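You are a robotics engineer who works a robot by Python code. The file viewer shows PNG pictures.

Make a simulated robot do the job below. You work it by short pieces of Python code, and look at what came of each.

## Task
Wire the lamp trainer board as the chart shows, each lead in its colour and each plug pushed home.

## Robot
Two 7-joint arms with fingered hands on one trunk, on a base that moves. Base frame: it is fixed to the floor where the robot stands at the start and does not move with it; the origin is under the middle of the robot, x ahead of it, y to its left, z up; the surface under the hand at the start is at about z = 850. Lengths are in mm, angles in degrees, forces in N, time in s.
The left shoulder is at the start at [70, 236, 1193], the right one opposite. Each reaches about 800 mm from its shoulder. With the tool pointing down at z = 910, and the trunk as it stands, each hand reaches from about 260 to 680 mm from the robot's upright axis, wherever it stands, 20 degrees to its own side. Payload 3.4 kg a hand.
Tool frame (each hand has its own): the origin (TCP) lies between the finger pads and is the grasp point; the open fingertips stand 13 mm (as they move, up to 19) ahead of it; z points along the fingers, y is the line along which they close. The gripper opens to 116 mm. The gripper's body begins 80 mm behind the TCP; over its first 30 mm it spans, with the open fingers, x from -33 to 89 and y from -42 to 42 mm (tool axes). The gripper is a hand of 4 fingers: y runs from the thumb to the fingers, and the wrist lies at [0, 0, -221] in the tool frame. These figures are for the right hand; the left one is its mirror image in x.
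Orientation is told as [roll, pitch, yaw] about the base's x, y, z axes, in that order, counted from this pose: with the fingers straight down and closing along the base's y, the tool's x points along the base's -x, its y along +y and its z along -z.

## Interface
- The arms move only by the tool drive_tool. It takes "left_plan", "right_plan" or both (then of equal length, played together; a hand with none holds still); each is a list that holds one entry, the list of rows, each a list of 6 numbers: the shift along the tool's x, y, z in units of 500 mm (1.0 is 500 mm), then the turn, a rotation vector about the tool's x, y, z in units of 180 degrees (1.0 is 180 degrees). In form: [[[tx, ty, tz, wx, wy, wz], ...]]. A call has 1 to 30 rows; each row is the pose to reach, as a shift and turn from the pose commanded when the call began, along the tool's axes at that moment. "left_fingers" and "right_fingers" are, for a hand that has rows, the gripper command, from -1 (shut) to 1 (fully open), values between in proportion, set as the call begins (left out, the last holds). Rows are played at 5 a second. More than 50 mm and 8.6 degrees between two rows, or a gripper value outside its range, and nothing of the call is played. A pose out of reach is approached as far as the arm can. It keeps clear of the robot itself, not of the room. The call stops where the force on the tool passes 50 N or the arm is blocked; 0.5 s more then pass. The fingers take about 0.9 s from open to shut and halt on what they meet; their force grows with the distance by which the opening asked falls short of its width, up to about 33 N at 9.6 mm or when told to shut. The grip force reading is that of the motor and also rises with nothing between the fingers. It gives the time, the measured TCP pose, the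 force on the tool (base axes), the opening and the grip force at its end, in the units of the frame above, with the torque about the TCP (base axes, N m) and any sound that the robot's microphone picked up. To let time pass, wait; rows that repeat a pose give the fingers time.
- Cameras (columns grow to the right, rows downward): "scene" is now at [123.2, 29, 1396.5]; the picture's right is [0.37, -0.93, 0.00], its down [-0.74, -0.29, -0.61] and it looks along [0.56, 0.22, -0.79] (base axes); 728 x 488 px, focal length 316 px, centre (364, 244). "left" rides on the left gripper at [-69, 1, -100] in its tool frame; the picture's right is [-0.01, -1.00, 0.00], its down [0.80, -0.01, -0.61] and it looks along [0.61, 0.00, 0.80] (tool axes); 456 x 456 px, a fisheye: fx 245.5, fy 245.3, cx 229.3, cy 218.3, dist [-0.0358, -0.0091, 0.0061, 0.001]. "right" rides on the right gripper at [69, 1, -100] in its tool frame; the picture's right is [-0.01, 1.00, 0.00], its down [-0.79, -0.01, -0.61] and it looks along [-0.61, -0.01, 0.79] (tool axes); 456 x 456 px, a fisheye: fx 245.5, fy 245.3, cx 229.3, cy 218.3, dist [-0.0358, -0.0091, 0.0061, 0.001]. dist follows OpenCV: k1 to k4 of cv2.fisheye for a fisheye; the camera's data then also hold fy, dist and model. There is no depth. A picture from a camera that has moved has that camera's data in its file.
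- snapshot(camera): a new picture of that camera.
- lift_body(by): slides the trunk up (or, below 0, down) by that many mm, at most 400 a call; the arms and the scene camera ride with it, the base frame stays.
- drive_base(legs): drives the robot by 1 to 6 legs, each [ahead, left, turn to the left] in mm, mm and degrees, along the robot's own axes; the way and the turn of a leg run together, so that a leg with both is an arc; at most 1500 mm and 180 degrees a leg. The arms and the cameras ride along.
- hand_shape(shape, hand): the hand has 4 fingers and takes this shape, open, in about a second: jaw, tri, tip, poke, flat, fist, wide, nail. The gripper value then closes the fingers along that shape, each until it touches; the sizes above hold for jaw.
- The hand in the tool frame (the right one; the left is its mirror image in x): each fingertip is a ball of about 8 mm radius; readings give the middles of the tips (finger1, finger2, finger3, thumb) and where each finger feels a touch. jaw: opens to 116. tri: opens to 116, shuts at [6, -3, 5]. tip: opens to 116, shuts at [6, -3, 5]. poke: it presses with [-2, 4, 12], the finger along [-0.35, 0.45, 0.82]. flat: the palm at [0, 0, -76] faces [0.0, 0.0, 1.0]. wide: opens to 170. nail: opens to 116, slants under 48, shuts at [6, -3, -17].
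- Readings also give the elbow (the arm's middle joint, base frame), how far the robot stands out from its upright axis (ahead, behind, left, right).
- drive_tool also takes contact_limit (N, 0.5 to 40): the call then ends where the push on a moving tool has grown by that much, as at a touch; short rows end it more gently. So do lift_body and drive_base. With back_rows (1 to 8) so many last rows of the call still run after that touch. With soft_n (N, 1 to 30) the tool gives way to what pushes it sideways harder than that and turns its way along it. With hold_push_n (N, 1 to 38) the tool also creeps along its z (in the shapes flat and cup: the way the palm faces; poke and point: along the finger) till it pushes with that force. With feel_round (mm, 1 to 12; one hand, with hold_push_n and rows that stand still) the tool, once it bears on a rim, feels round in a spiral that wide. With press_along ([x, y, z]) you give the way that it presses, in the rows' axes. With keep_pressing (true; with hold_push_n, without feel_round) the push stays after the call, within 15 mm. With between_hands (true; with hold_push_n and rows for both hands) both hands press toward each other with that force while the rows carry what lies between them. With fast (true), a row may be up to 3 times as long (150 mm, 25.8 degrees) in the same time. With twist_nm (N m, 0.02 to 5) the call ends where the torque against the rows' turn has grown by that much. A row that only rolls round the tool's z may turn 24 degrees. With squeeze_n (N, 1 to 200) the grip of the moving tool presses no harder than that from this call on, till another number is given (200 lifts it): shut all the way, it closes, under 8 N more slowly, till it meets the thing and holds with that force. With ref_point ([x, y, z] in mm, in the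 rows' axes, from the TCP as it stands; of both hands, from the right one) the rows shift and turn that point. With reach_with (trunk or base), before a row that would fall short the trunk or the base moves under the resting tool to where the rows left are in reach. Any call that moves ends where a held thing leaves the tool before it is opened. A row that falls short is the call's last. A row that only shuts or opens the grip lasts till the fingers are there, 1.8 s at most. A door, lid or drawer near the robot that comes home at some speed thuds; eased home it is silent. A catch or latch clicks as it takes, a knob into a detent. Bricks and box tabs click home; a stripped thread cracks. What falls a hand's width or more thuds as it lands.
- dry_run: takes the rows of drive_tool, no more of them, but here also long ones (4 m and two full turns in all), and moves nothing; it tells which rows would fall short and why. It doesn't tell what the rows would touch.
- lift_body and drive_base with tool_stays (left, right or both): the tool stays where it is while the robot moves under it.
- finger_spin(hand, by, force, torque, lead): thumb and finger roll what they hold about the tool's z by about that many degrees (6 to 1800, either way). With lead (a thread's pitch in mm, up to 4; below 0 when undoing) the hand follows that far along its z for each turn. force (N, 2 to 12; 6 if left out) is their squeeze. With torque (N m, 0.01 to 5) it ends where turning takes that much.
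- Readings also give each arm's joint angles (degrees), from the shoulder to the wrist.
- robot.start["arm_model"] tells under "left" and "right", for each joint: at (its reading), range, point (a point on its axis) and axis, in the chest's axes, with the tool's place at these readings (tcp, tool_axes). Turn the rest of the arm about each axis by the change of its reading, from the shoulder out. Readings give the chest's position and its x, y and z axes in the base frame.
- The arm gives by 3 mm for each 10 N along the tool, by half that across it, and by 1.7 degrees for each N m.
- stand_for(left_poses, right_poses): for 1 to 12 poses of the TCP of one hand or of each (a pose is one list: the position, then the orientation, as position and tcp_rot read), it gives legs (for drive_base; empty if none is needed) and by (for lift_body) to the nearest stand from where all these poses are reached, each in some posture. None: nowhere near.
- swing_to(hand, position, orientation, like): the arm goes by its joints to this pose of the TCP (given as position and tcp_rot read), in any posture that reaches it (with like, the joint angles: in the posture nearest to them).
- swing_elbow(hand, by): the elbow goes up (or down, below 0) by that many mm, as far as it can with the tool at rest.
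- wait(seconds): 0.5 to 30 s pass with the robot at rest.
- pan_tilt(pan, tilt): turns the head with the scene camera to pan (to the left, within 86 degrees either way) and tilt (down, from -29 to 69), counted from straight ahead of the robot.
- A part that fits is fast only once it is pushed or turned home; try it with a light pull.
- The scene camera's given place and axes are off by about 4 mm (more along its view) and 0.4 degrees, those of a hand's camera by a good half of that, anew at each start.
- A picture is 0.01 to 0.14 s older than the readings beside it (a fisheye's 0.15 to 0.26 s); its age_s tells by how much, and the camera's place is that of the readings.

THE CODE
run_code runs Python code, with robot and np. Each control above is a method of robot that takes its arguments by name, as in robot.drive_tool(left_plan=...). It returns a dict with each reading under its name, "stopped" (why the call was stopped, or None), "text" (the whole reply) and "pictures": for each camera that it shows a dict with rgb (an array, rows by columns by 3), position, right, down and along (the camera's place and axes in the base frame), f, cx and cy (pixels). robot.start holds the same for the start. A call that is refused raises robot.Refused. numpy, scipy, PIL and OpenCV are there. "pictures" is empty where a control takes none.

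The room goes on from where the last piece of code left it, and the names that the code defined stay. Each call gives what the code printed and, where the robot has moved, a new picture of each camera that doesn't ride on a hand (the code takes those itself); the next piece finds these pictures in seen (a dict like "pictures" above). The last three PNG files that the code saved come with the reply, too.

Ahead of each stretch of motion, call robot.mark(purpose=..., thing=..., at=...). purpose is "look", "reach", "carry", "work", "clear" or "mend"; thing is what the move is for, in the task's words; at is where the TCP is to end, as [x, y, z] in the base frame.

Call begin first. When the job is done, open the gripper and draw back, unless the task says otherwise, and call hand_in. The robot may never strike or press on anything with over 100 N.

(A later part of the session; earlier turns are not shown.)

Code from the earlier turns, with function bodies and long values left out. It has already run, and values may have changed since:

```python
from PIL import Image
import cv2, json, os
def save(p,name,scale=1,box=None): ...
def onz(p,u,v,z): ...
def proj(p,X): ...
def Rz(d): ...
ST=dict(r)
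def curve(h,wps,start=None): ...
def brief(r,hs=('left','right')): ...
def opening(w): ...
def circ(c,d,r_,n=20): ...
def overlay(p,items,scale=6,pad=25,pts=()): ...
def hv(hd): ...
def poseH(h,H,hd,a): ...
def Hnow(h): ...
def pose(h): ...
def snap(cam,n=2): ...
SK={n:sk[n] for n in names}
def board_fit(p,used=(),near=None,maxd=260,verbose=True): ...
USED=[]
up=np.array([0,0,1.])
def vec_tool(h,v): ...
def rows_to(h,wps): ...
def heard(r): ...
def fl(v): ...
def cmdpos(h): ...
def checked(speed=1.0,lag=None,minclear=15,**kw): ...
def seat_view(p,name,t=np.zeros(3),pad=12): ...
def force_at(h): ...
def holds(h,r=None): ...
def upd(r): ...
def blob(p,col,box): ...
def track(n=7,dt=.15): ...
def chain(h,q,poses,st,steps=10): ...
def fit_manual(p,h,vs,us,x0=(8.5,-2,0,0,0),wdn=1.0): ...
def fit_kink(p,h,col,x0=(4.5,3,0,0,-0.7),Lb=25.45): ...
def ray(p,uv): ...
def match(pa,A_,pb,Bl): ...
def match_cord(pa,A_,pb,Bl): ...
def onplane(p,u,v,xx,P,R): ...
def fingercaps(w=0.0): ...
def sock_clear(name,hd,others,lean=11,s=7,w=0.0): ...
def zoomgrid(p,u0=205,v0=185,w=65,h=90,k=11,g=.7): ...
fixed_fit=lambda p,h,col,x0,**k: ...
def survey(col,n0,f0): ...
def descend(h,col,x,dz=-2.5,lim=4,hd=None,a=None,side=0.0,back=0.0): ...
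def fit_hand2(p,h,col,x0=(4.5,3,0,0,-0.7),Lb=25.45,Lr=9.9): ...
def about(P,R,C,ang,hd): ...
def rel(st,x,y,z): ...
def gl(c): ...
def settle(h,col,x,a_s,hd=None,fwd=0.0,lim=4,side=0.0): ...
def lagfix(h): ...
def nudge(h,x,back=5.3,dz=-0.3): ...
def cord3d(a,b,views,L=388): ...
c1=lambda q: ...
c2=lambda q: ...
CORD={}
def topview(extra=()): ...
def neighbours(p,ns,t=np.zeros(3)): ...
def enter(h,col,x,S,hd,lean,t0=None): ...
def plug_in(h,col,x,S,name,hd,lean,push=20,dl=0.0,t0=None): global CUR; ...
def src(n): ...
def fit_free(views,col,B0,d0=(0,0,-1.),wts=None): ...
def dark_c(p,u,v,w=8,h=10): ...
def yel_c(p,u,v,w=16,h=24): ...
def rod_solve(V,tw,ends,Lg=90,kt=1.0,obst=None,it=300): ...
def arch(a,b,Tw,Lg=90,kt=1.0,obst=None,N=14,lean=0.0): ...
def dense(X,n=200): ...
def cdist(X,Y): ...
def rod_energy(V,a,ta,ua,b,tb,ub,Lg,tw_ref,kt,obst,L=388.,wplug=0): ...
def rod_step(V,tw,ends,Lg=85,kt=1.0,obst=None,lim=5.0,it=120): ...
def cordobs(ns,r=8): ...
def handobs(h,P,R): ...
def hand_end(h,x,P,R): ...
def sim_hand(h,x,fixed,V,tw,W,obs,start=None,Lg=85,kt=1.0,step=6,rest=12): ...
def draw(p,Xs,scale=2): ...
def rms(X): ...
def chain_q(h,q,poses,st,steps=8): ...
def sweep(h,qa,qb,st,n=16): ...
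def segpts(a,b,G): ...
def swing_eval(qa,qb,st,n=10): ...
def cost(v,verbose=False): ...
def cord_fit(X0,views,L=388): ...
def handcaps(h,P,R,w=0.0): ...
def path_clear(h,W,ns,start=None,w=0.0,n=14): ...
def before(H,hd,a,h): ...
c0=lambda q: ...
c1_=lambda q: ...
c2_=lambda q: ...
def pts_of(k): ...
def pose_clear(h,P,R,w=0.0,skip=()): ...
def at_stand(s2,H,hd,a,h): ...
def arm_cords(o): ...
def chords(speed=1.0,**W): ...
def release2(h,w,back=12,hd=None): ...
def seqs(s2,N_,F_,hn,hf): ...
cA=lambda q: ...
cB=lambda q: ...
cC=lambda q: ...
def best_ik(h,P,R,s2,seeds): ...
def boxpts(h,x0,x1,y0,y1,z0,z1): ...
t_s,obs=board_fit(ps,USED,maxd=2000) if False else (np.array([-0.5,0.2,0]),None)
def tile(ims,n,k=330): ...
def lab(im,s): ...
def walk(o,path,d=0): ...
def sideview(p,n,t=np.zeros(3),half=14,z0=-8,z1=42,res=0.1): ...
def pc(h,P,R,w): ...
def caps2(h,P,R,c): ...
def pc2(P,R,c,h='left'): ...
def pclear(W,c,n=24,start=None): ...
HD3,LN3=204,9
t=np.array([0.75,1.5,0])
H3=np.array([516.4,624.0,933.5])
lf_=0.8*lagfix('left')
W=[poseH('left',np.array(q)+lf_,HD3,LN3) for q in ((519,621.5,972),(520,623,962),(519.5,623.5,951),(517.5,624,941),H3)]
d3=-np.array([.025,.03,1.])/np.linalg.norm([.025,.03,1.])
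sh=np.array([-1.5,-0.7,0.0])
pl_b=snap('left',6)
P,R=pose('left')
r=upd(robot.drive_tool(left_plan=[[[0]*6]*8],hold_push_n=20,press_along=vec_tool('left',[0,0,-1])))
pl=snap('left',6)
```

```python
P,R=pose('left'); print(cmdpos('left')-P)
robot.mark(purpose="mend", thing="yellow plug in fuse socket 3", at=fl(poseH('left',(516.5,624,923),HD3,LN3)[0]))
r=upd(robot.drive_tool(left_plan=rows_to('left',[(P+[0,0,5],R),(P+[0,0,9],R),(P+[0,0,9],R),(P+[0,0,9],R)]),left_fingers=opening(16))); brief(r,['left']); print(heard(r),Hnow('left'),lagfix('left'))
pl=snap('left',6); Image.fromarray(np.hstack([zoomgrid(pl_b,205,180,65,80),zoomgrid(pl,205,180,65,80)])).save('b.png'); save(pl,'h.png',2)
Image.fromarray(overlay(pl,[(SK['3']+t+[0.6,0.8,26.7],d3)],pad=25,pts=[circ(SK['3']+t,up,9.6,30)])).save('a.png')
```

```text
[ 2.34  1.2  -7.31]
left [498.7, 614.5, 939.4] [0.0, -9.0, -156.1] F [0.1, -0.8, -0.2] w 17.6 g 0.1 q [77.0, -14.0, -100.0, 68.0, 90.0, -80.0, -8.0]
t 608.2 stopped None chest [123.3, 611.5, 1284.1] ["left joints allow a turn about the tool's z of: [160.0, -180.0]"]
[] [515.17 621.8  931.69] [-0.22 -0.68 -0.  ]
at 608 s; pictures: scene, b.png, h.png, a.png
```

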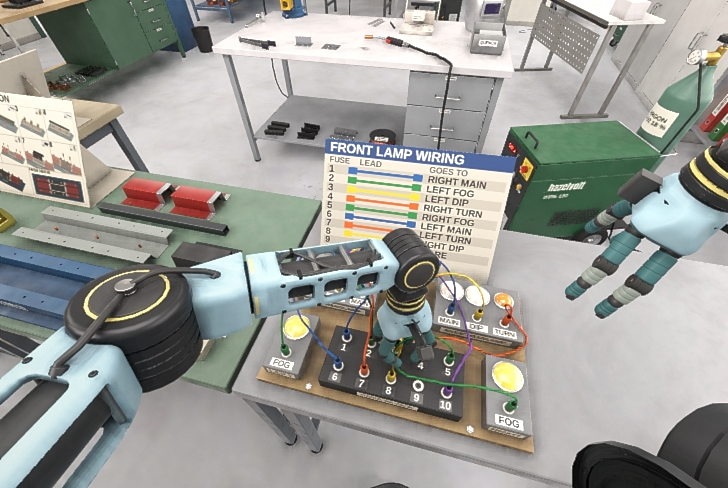

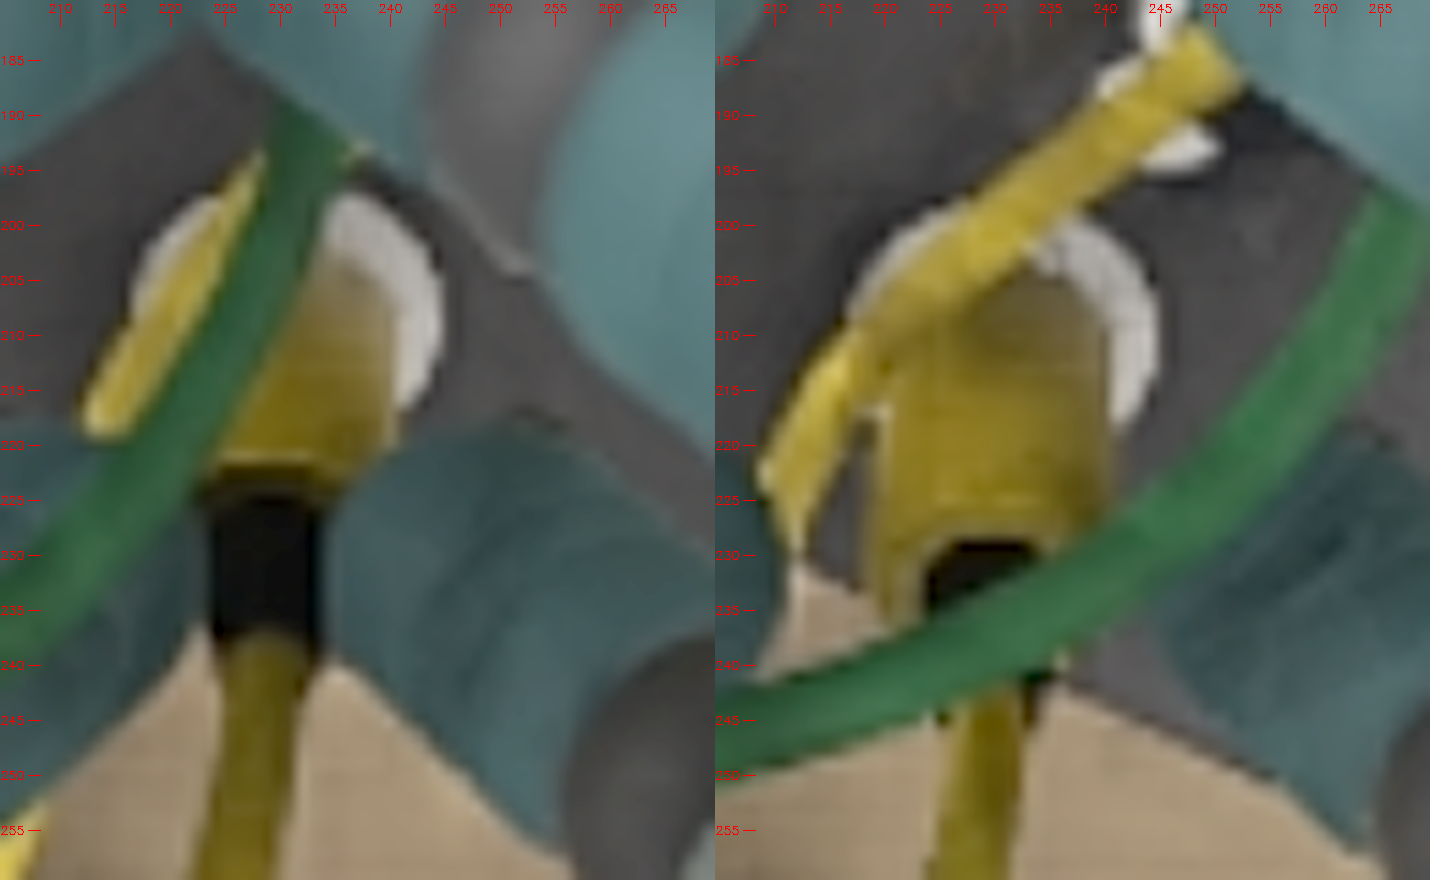

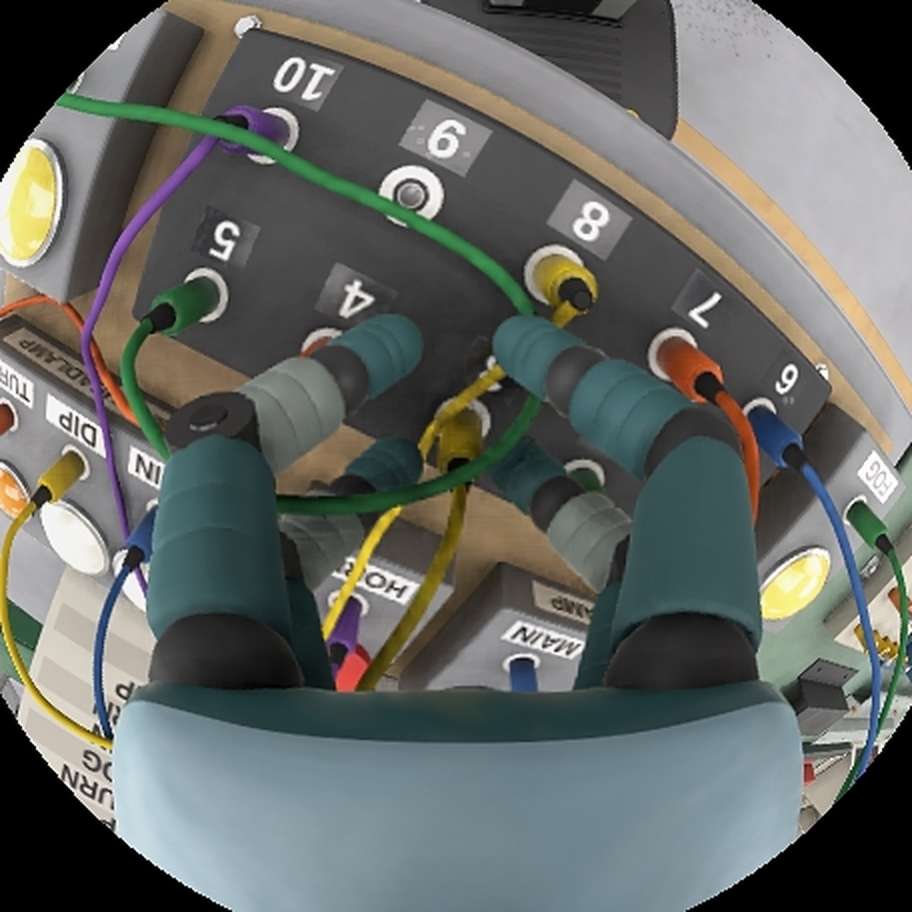

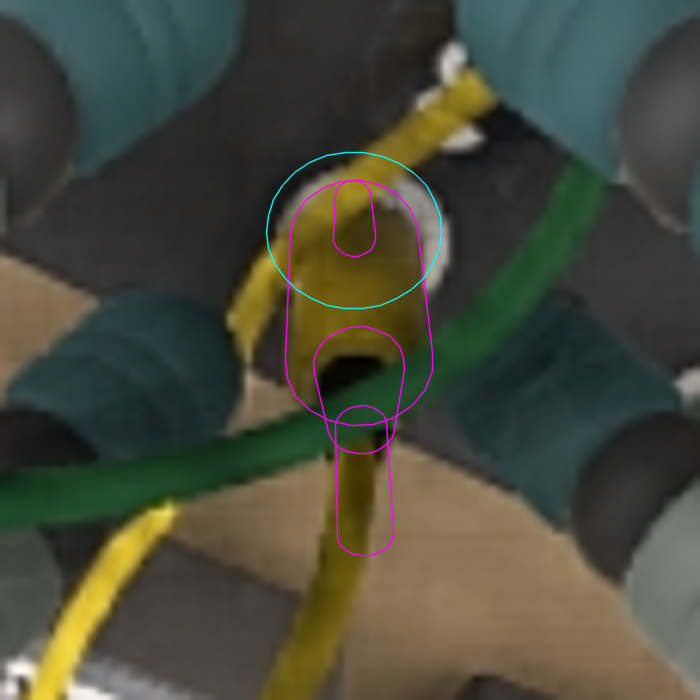

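```python
hh=hv(HD3); 
def rep(p,ringc,relief,g=1.2):
    C=onz(p,*ringc,900); T=onz(p,*relief,927.3+g)-3.7*hh; d=T-C
    print('ring',np.round(C,1),'top',np.round(T,1),'offset along h %.1f, lateral(+y) %.1f'%(d@hh,d@hv(HD3-90))); return C,T
rep(pl_b,(230.3,209.7),(229,224.3))
C3,T3=rep(pl,(230.2,211.1),(229.2,228.5))
print(Hnow('left'),ST['left_fingertips'])
Image.fromarray(overlay(pl,[],pad=25,pts=[circ(C3,up,9.6,30),circ(T3,up,3.7,20),circ(T3-[0,0,.8],up,6.6,30)])).save('a.png')
pr=snap('right',8); ps=snap('scene',8)
Image.fromarray(np.hstack([sideview(pr,'3',half=30,z0=-20,z1=60),sideview(ps,'3',half=30,z0=-20,z1=60)])).save('b.png')
```

```text
ring [515.8 624.9 900. ] top [515.1 623.6 928.5] offset along h 1.2, lateral(+y) -0.9
ring [517.  625.8 900. ] top [517.6 625.4 928.5] offset along h -0.4, lateral(+y) -0.7
[515.49 622.82 931.55] [[-19.1, 15.6, 3.7], [18.6, 17.3, 5.0], [18.8, -15.7, 5.5], [-18.9, -16.7, 4.7]]
at 608 s; pictures: a.png, b.png
```

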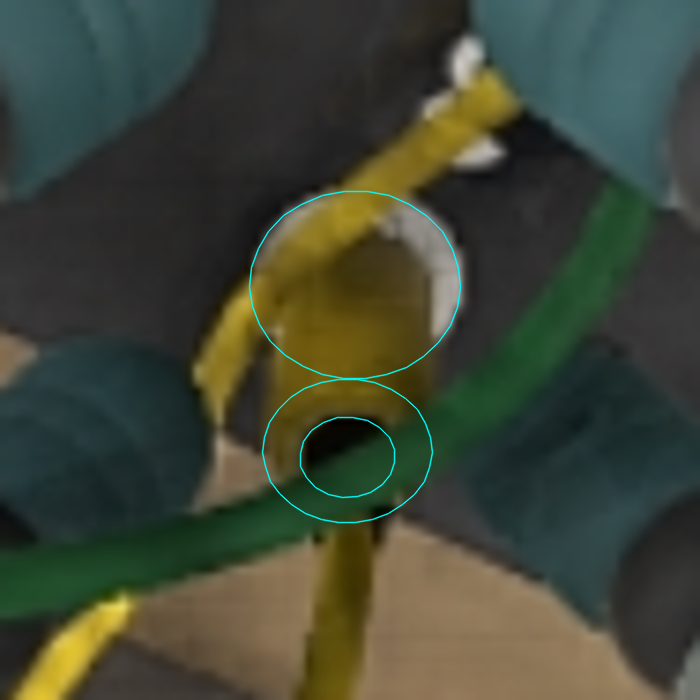

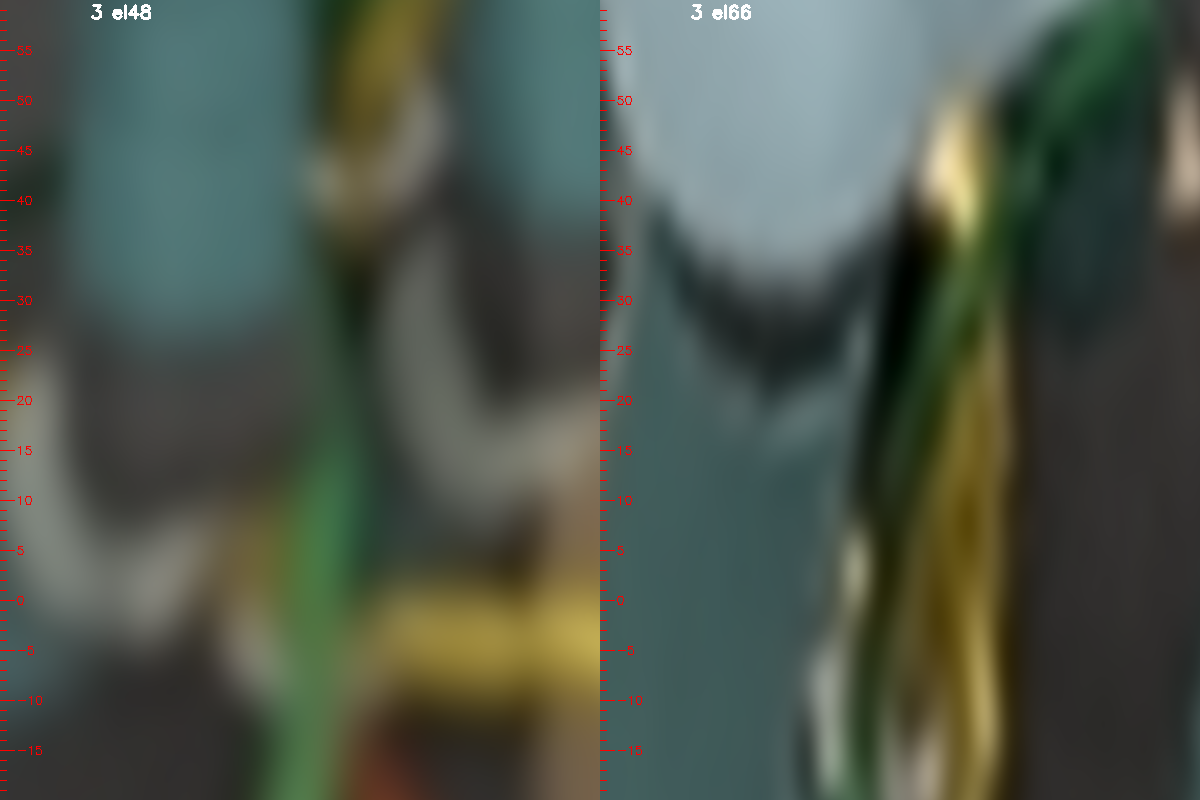

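```python
P,R=pose('left'); sh=np.array([2.5,1.6,0])
r=upd(robot.drive_tool(left_plan=rows_to('left',[(P+sh,R),(P+sh+[0,0,-4.5],R),(P+sh+[0,0,-9],R)]),contact_limit=4)); brief(r,['left']); print(heard(r),Hnow('left'),lagfix('left'))
pl=snap('left',6); Image.fromarray(zoomgrid(pl,195,180,75,85)).save('b.png'); save(pl,'h.png',2)
```

```text
left [500.1, 615.6, 929.9] [0.0, -9.0, -156.1] F [0.3, 0.6, 0.8] w 16.8 g 0.1 q [76.0, -14.0, -100.0, 66.0, 89.0, -79.0, -9.0]
t 609.4 stopped None chest [123.0, 611.5, 1284.2] ["left joints allow a turn about the tool's z of: [160.0, -180.0]"]
[] [516.57 622.9  922.19] [-0.87 -0.75 -0.  ]
at 609 s; pictures: scene, b.png, h.png
```

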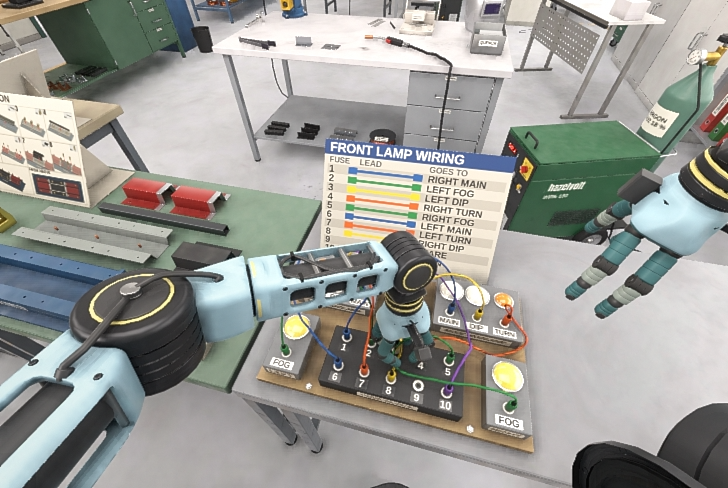

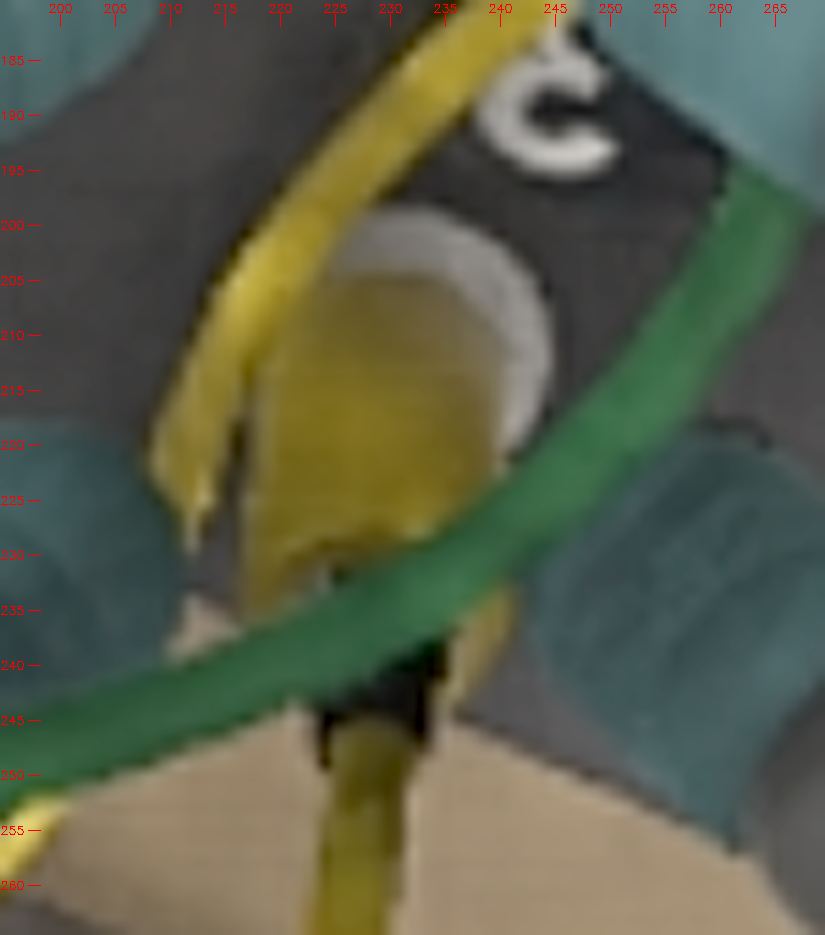

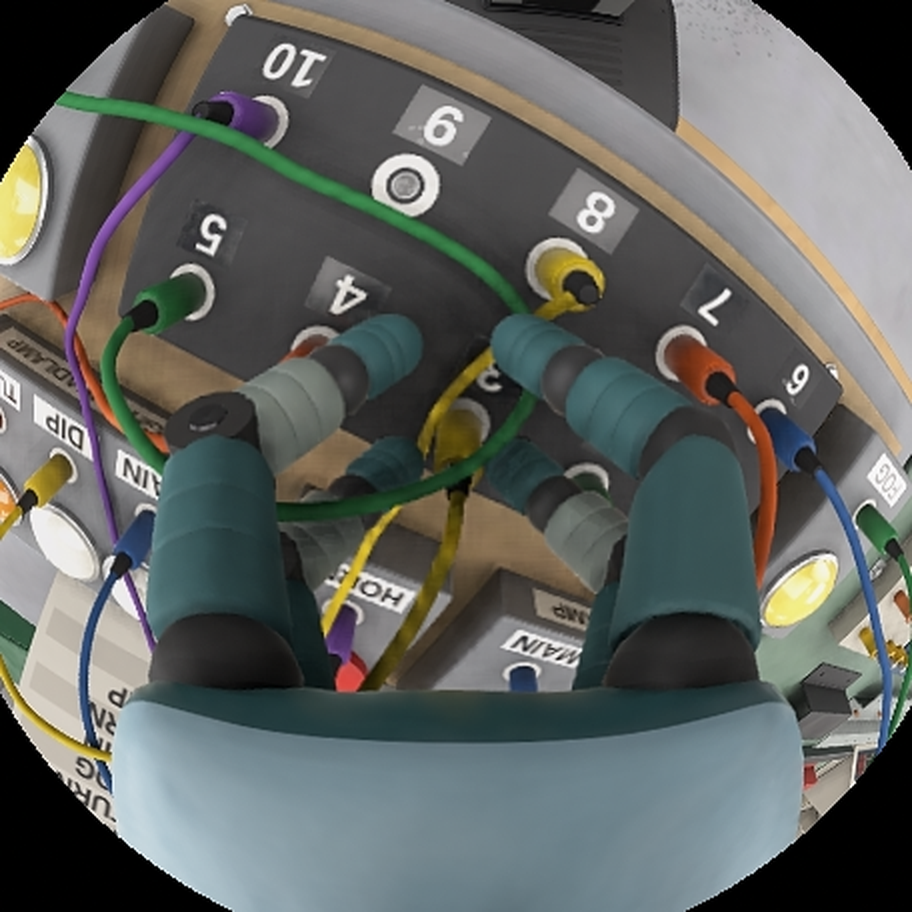

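```python
C3b=onz(pl,229.2,212.4,900); ax=C3b+(T3-C3)*(Hnow('left')[2]-900)/28.5
print(C3b,ax,Hnow('left'),'along h %.1f lateral %.1f'%((ax-Hnow('left'))@hh,(ax-Hnow('left'))@hv(HD3-90)),proj(pl,Hnow('left')),proj(pl,ax))
Image.fromarray(overlay(pl,[],pad=25,pts=[circ(C3b,up,9.6,30),circ(C3b+T3-C3,up,3.7,20),circ(C3b+T3-C3-[0,0,.8],up,6.6,30),np.array([Hnow('left')])])).save('a.png')
```

```text
[515.29 624.11 900.  ] [515.8  623.73 922.69] [516.78 623.17 922.69] along h 0.7 lateral 0.9 [[226.59 232.39]] [[228.23 231.4 ]]
at 609 s; pictures: a.png
```

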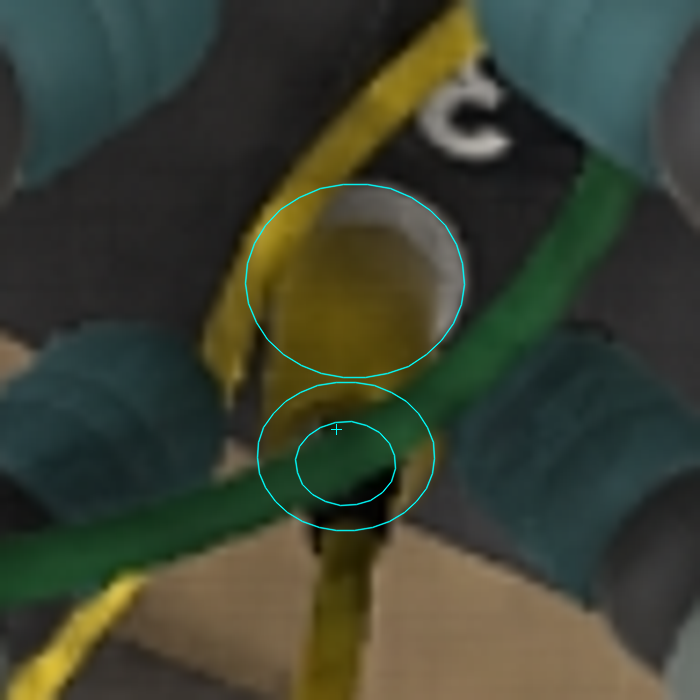

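```python
robot.mark(purpose="work", thing="yellow plug home in fuse socket 3", at=fl(pose('left')[0]-[0,0,2]))
r=upd(robot.drive_tool(left_plan=[[[0]*6]*5],left_fingers=-1)); brief(r,['left']); print(heard(r),Hnow('left'),ST['left_fingertips'])
pl_b=snap('left',6)
if holds('left') and ST['left_grasp_force']>25:
    r=upd(robot.drive_tool(left_plan=[[[0]*6]*8],hold_push_n=21,press_along=vec_tool('left',[0,0,-1]))); brief(r,['left']); print(heard(r),Hnow('left'),ST['left_fingertips'],force_at('left'),ST.get('left_mean force'))
pl=snap('left',6); Image.fromarray(np.hstack([zoomgrid(pl_b,205,180,65,80),zoomgrid(pl,205,180,65,80)])).save('b.png'); save(pl,'h.png',2)
```

```text
left [500.6, 615.0, 930.5] [0.0, -9.1, -156.2] F [-0.3, -0.1, -1.2] w 0.0 g 33.0 q [76.0, -14.0, -101.0, 66.0, 89.0, -79.0, -9.0]
t 611.1 stopped None chest [123.2, 611.6, 1284.1] ['left_touch: [-, [19.0, 5.7, 4.3], [17.7, -8.0, 3.8], -]', "left joints allow a turn about the tool's z of: [160.0, -180.0]"]
[] [517.07 622.26 922.76] [[-19.6, 5.1, 5.9], [19.1, 11.6, 3.6], [19.1, -12.3, 4.4], [-19.0, -2.4, 4.6]]
left holds: half gap 6.8, offset -0.6
left [499.8, 616.6, 926.0] [0.2, -8.2, -156.0] F [-3.8, 2.1, 19.9] w 0.0 g 33.0 q [75.0, -15.0, -101.0, 66.0, 88.0, -79.0, -8.0]
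t 612.8 stopped None chest [120.0, 612.0, 1284.0] ['left_touch: [-, [18.7, 6.4, 2.6], [17.9, -7.6, 4.6], -]', "left joints allow a turn about the tool's z of: [160.0, -180.0]"]
[] [516.36 623.96 918.54] [[-18.4, 5.4, 6.0], [19.0, 10.1, 2.8], [18.7, -12.7, 3.5], [-19.0, -3.6, 2.6]] push acts -2 mm from the pinch toward the free pair (Fz 19.9) [-1.92, 1.15, 16.86]
at 613 s; pictures: scene, b.png, h.png
```

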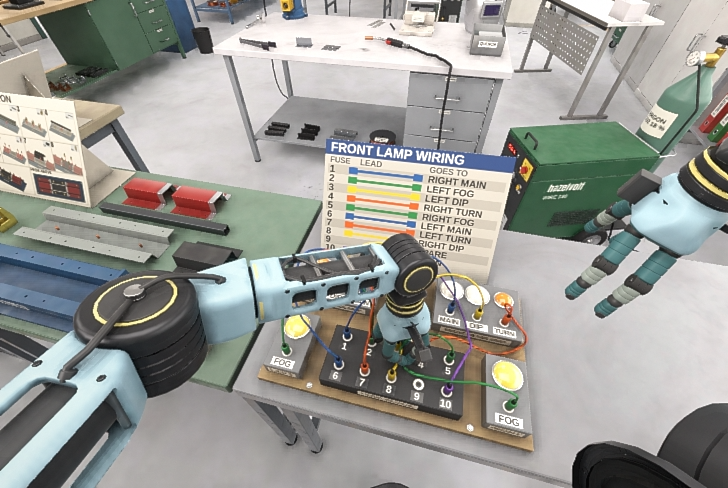

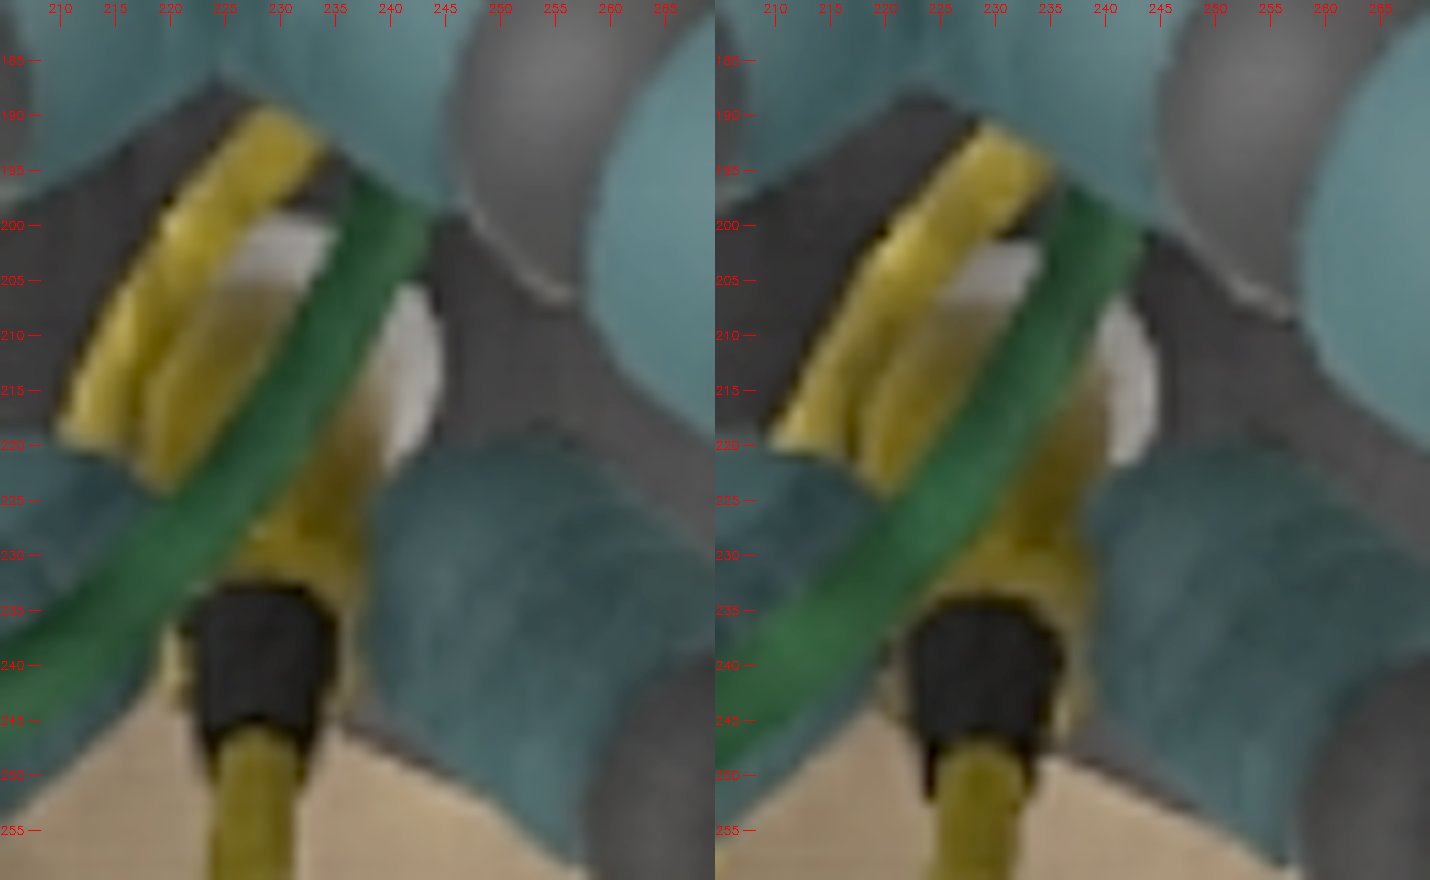

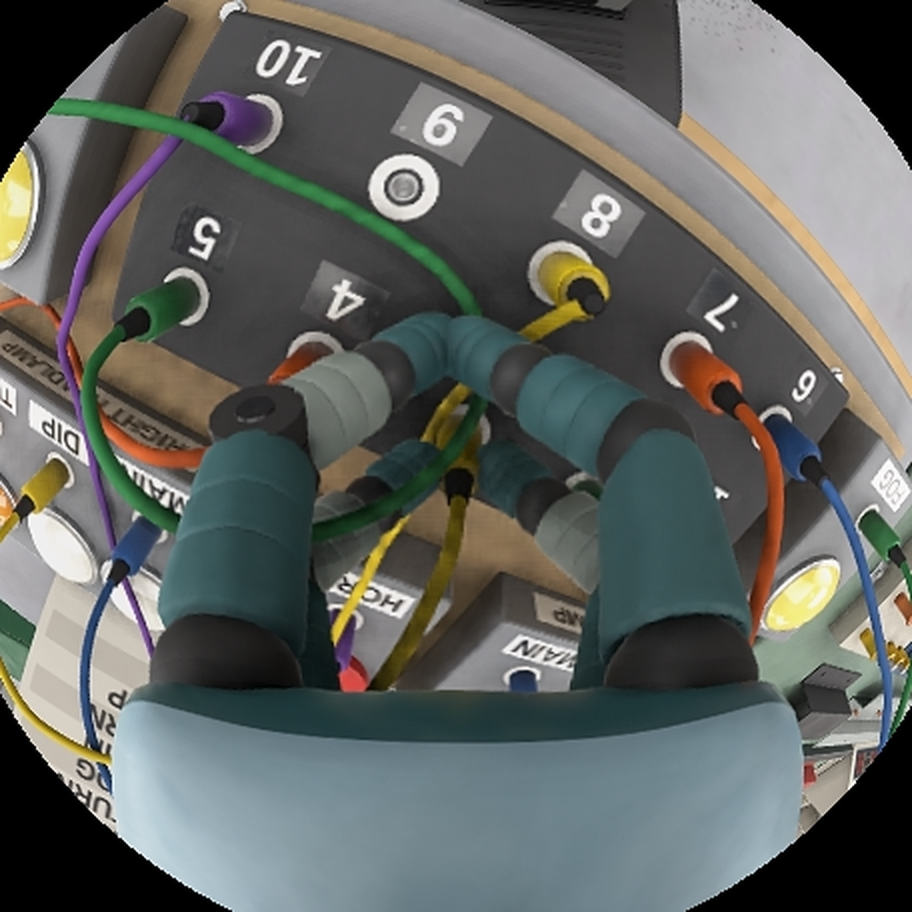

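```python
P,R=pose('left'); d=cmdpos('left')-P; print(d)
robot.mark(purpose="clear", thing="yellow plug in fuse socket 3", at=[440,700,1100])
r=upd(robot.drive_tool(left_plan=rows_to('left',[(P+[0,0,3],R),(P+[0,0,6.5],R),(P+[0,0,9],R)]),left_fingers=opening(17))); brief(r,['left']); print(heard(r),Hnow('left'))
lf_=0.8*lagfix('left')
W=[poseH('left',np.array(q)+lf_,HD3,LN3) for q in ((517.5,623.5,931),(518,623.5,941),(519.5,623.5,951),(520,623,962),(519,621.5,974))]
r=upd(robot.drive_tool(left_plan=rows_to('left',W),contact_limit=2.5)); brief(r,['left']); print(heard(r),Hnow('left'))
pl=snap('left',6); save(pl,'h.png',2)
```

```text
[ 0.56 -0.54 -7.51]
left [499.9, 614.4, 926.6] [0.1, -9.1, -156.2] F [0.5, -0.8, -0.3] w 17.3 g 0.1 q [75.0, -14.0, -100.0, 66.0, 88.0, -79.0, -9.0]
t 614.1 stopped None chest [123.3, 611.4, 1284.6] ["left joints allow a turn about the tool's z of: [160.0, -180.0]"]
[] [516.37 621.66 918.86]
left [502.0, 612.0, 982.1] [0.0, -9.1, -155.6] F [0.6, 0.1, 0.2] w 16.8 g 0.1 q [80.0, -13.0, -95.0, 70.0, 91.0, -85.0, -6.0]
t 616.8 stopped None chest [123.4, 611.6, 1284.7] ["left joints allow a turn about the tool's z of: [160.0, -180.0]"]
[] [518.39 619.44 974.36]
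at 617 s; pictures: scene, h.png
```

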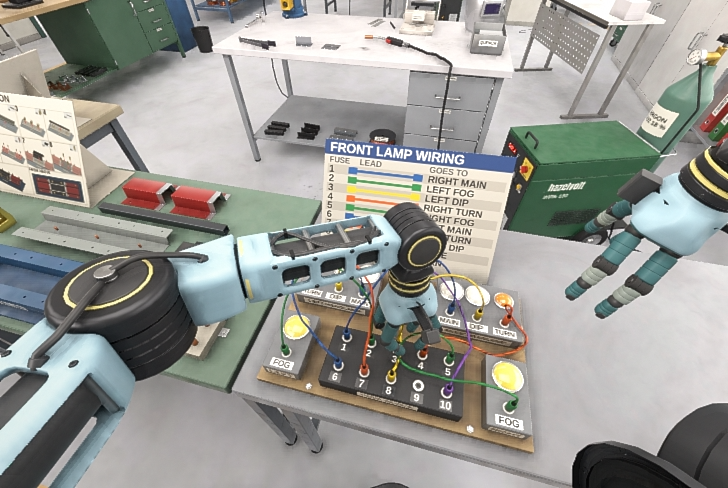

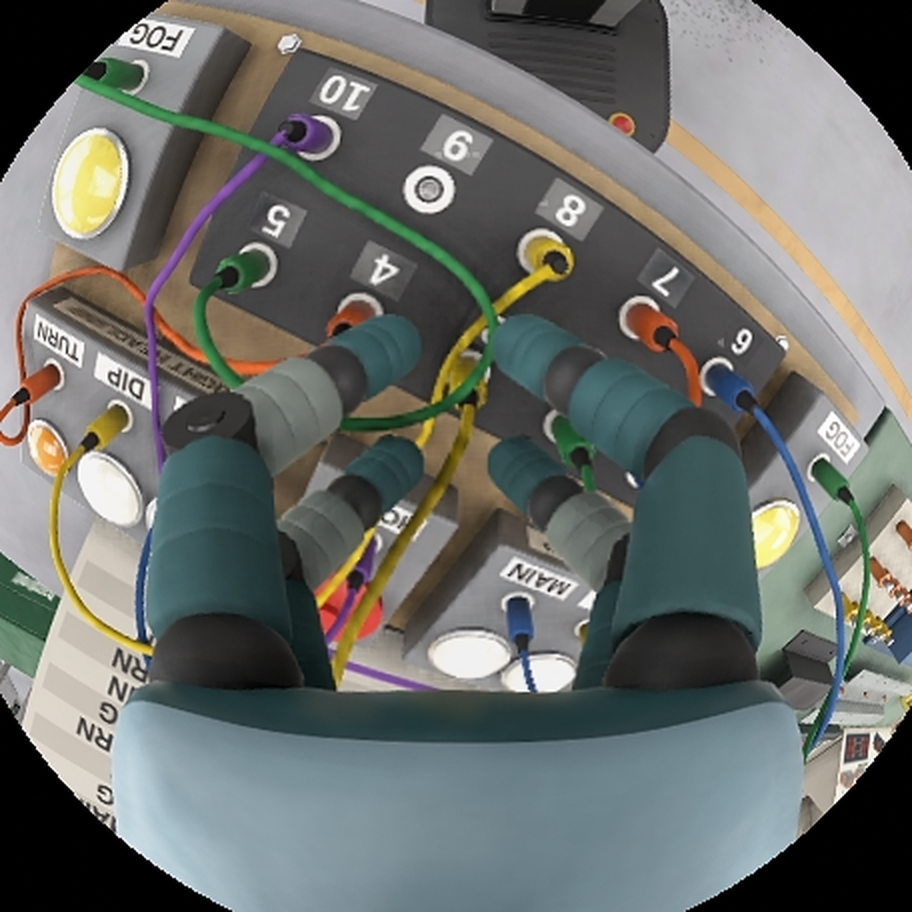

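```python
W=[poseH('left',(503,618,990),HD3,LN3),poseH('left',(465,622,998),199,4),poseH('left',(428,655,985),184,-12)]
pclear(W,16.5,n=16)
r=checked(speed=0.45,left=W); print(heard(r),Hnow('left'))
pl=snap('left',8); save(pl,'h.png',2); t,obs=board_fit(pl,USED,maxd=400)
Image.fromarray(np.hstack([sideview(pl,n,t,z0=-14) for n in ['3','2','4','7','8','5','1']])).save('a.png')
```

```text
g5 [6, 9, 16, 24, 35, 43, 49, 54, 58, 62, 65, 68, 69, 70, 70, 69]
y3 [2, 12, 24, 35, 47, 56, 61, 66, 71, 76, 79, 83, 85, 87, 88, 88]
o7 [5, 16, 24, 30, 36, 40, 42, 43, 44, 45, 46, 46, 45, 44, 42, 39]
g2 [7, 15, 24, 35, 45, 54, 59, 64, 69, 73, 77, 80, 83, 84, 85, 85]
left [408.9, 655.0, 985.8] [-0.1, 12.4, -175.8] F [-0.1, -0.1, -0.2] w 16.8 g 0.1 q [89.0, 1.0, -104.0, 117.0, 70.0, -80.0, 10.0]
t 619.6 stopped None chest [122.0, 612.4, 1283.8] ["left joints allow a turn about the tool's z of: [180.0, -190.0]"]
[] [428.43 656.44 985.19]
board shift [-0.1   2.68 -0.1 ] [('9', 0.91, [-0.1, 0.0])]
at 620 s; pictures: scene, h.png, a.png
```

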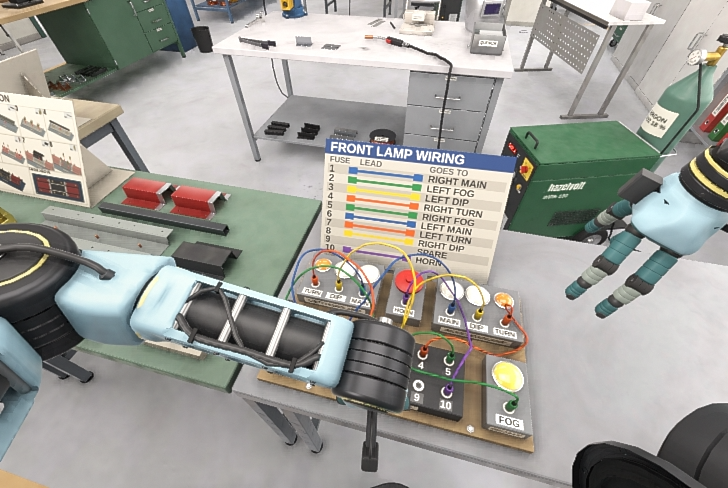

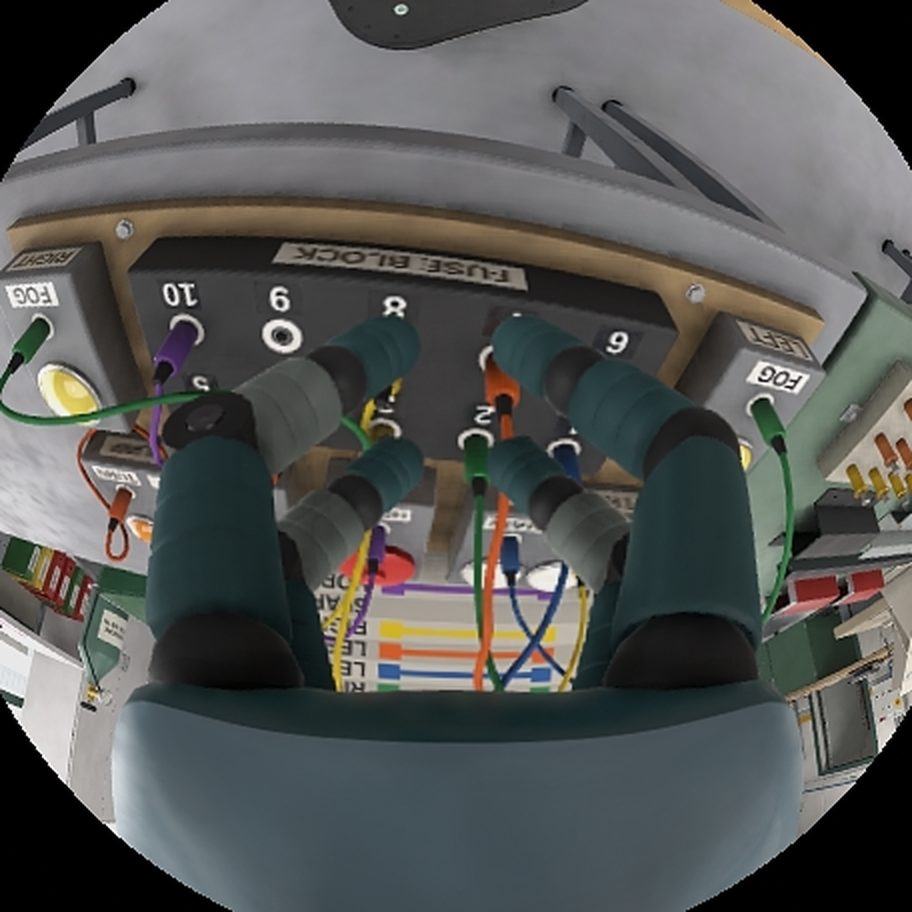

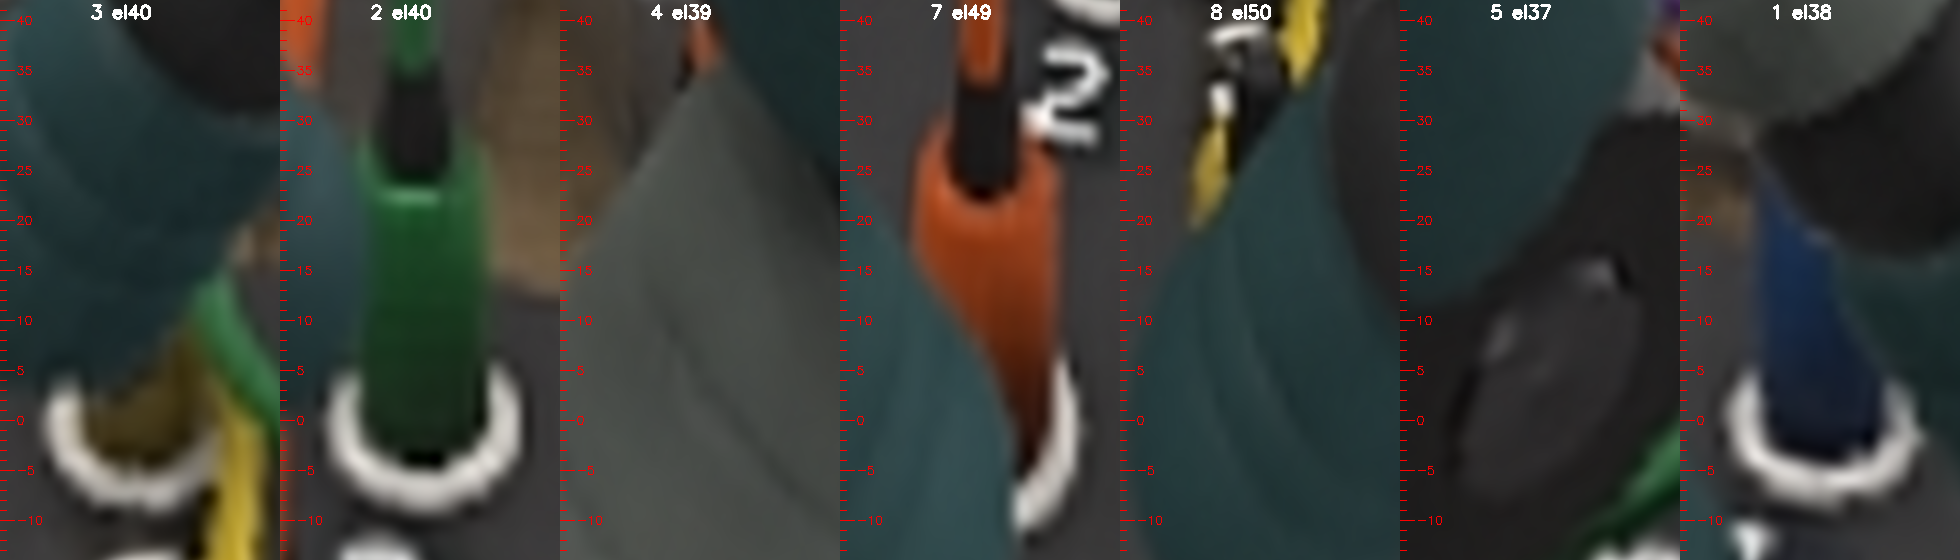

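```python
W=[poseH('left',(420,690,1060),172,-11),poseH('left',(405,790,1135),145,-10),poseH('left',(395,880,1165),125,-10)]
at,_=curve('left',W); P,R=at(np.linspace(0,1,12)); Gk=np.vstack([dense(X,100) for X in CORD.values()])
cl=[round(min(segpts(a,b,Gk)-r_-2.3 for a,b,r_ in caps2('left',p_,r2,66))) for p_,r2 in zip(P,R)]; print(cl)
if min(cl)>15:
    robot.mark(purpose="clear", thing="lamp trainer board", at=fl(W[-1][0]))
    r=checked(speed=0.9,left=W,lf=1.0); print(heard(r))
ps=snap('scene',8); pl=snap('left',8); pr=snap('right',8)
save(ps,'s.png',5,(250,120,550,460)); Image.fromarray(np.hstack([cv2.resize(pl['rgb'],(912,912),interpolation=cv2.INTER_CUBIC),cv2.resize(pr['rgb'],(912,912),interpolation=cv2.INTER_CUBIC)])).save('h.png')
Image.fromarray(tile([lab(seat_view(ps,n,t_s,pad=4),n) for n in ['1','2','3','4','5','6','7','8','10','LF','LT','LD','LM','H','RM','RD','RT','RF']],6)).save('a.png')
```

```text
[56, 77, 85, 79, 74, 74, 80, 90, 102, 117, 133, 149]
left [384.7, 893.7, 1164.9] [0.0, 10.0, 124.8] F [-0.3, 0.0, 0.0] w 115.9 g 0.0 q [97.0, 60.0, -77.0, 130.0, 107.0, -93.0, -97.0]
t 622.3 stopped None chest [122.4, 613.4, 1283.9] ["left joints allow a turn about the tool's z of: [70.0, -270.0]"]
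[]
at 622 s; pictures: scene, s.png, h.png, a.png
```

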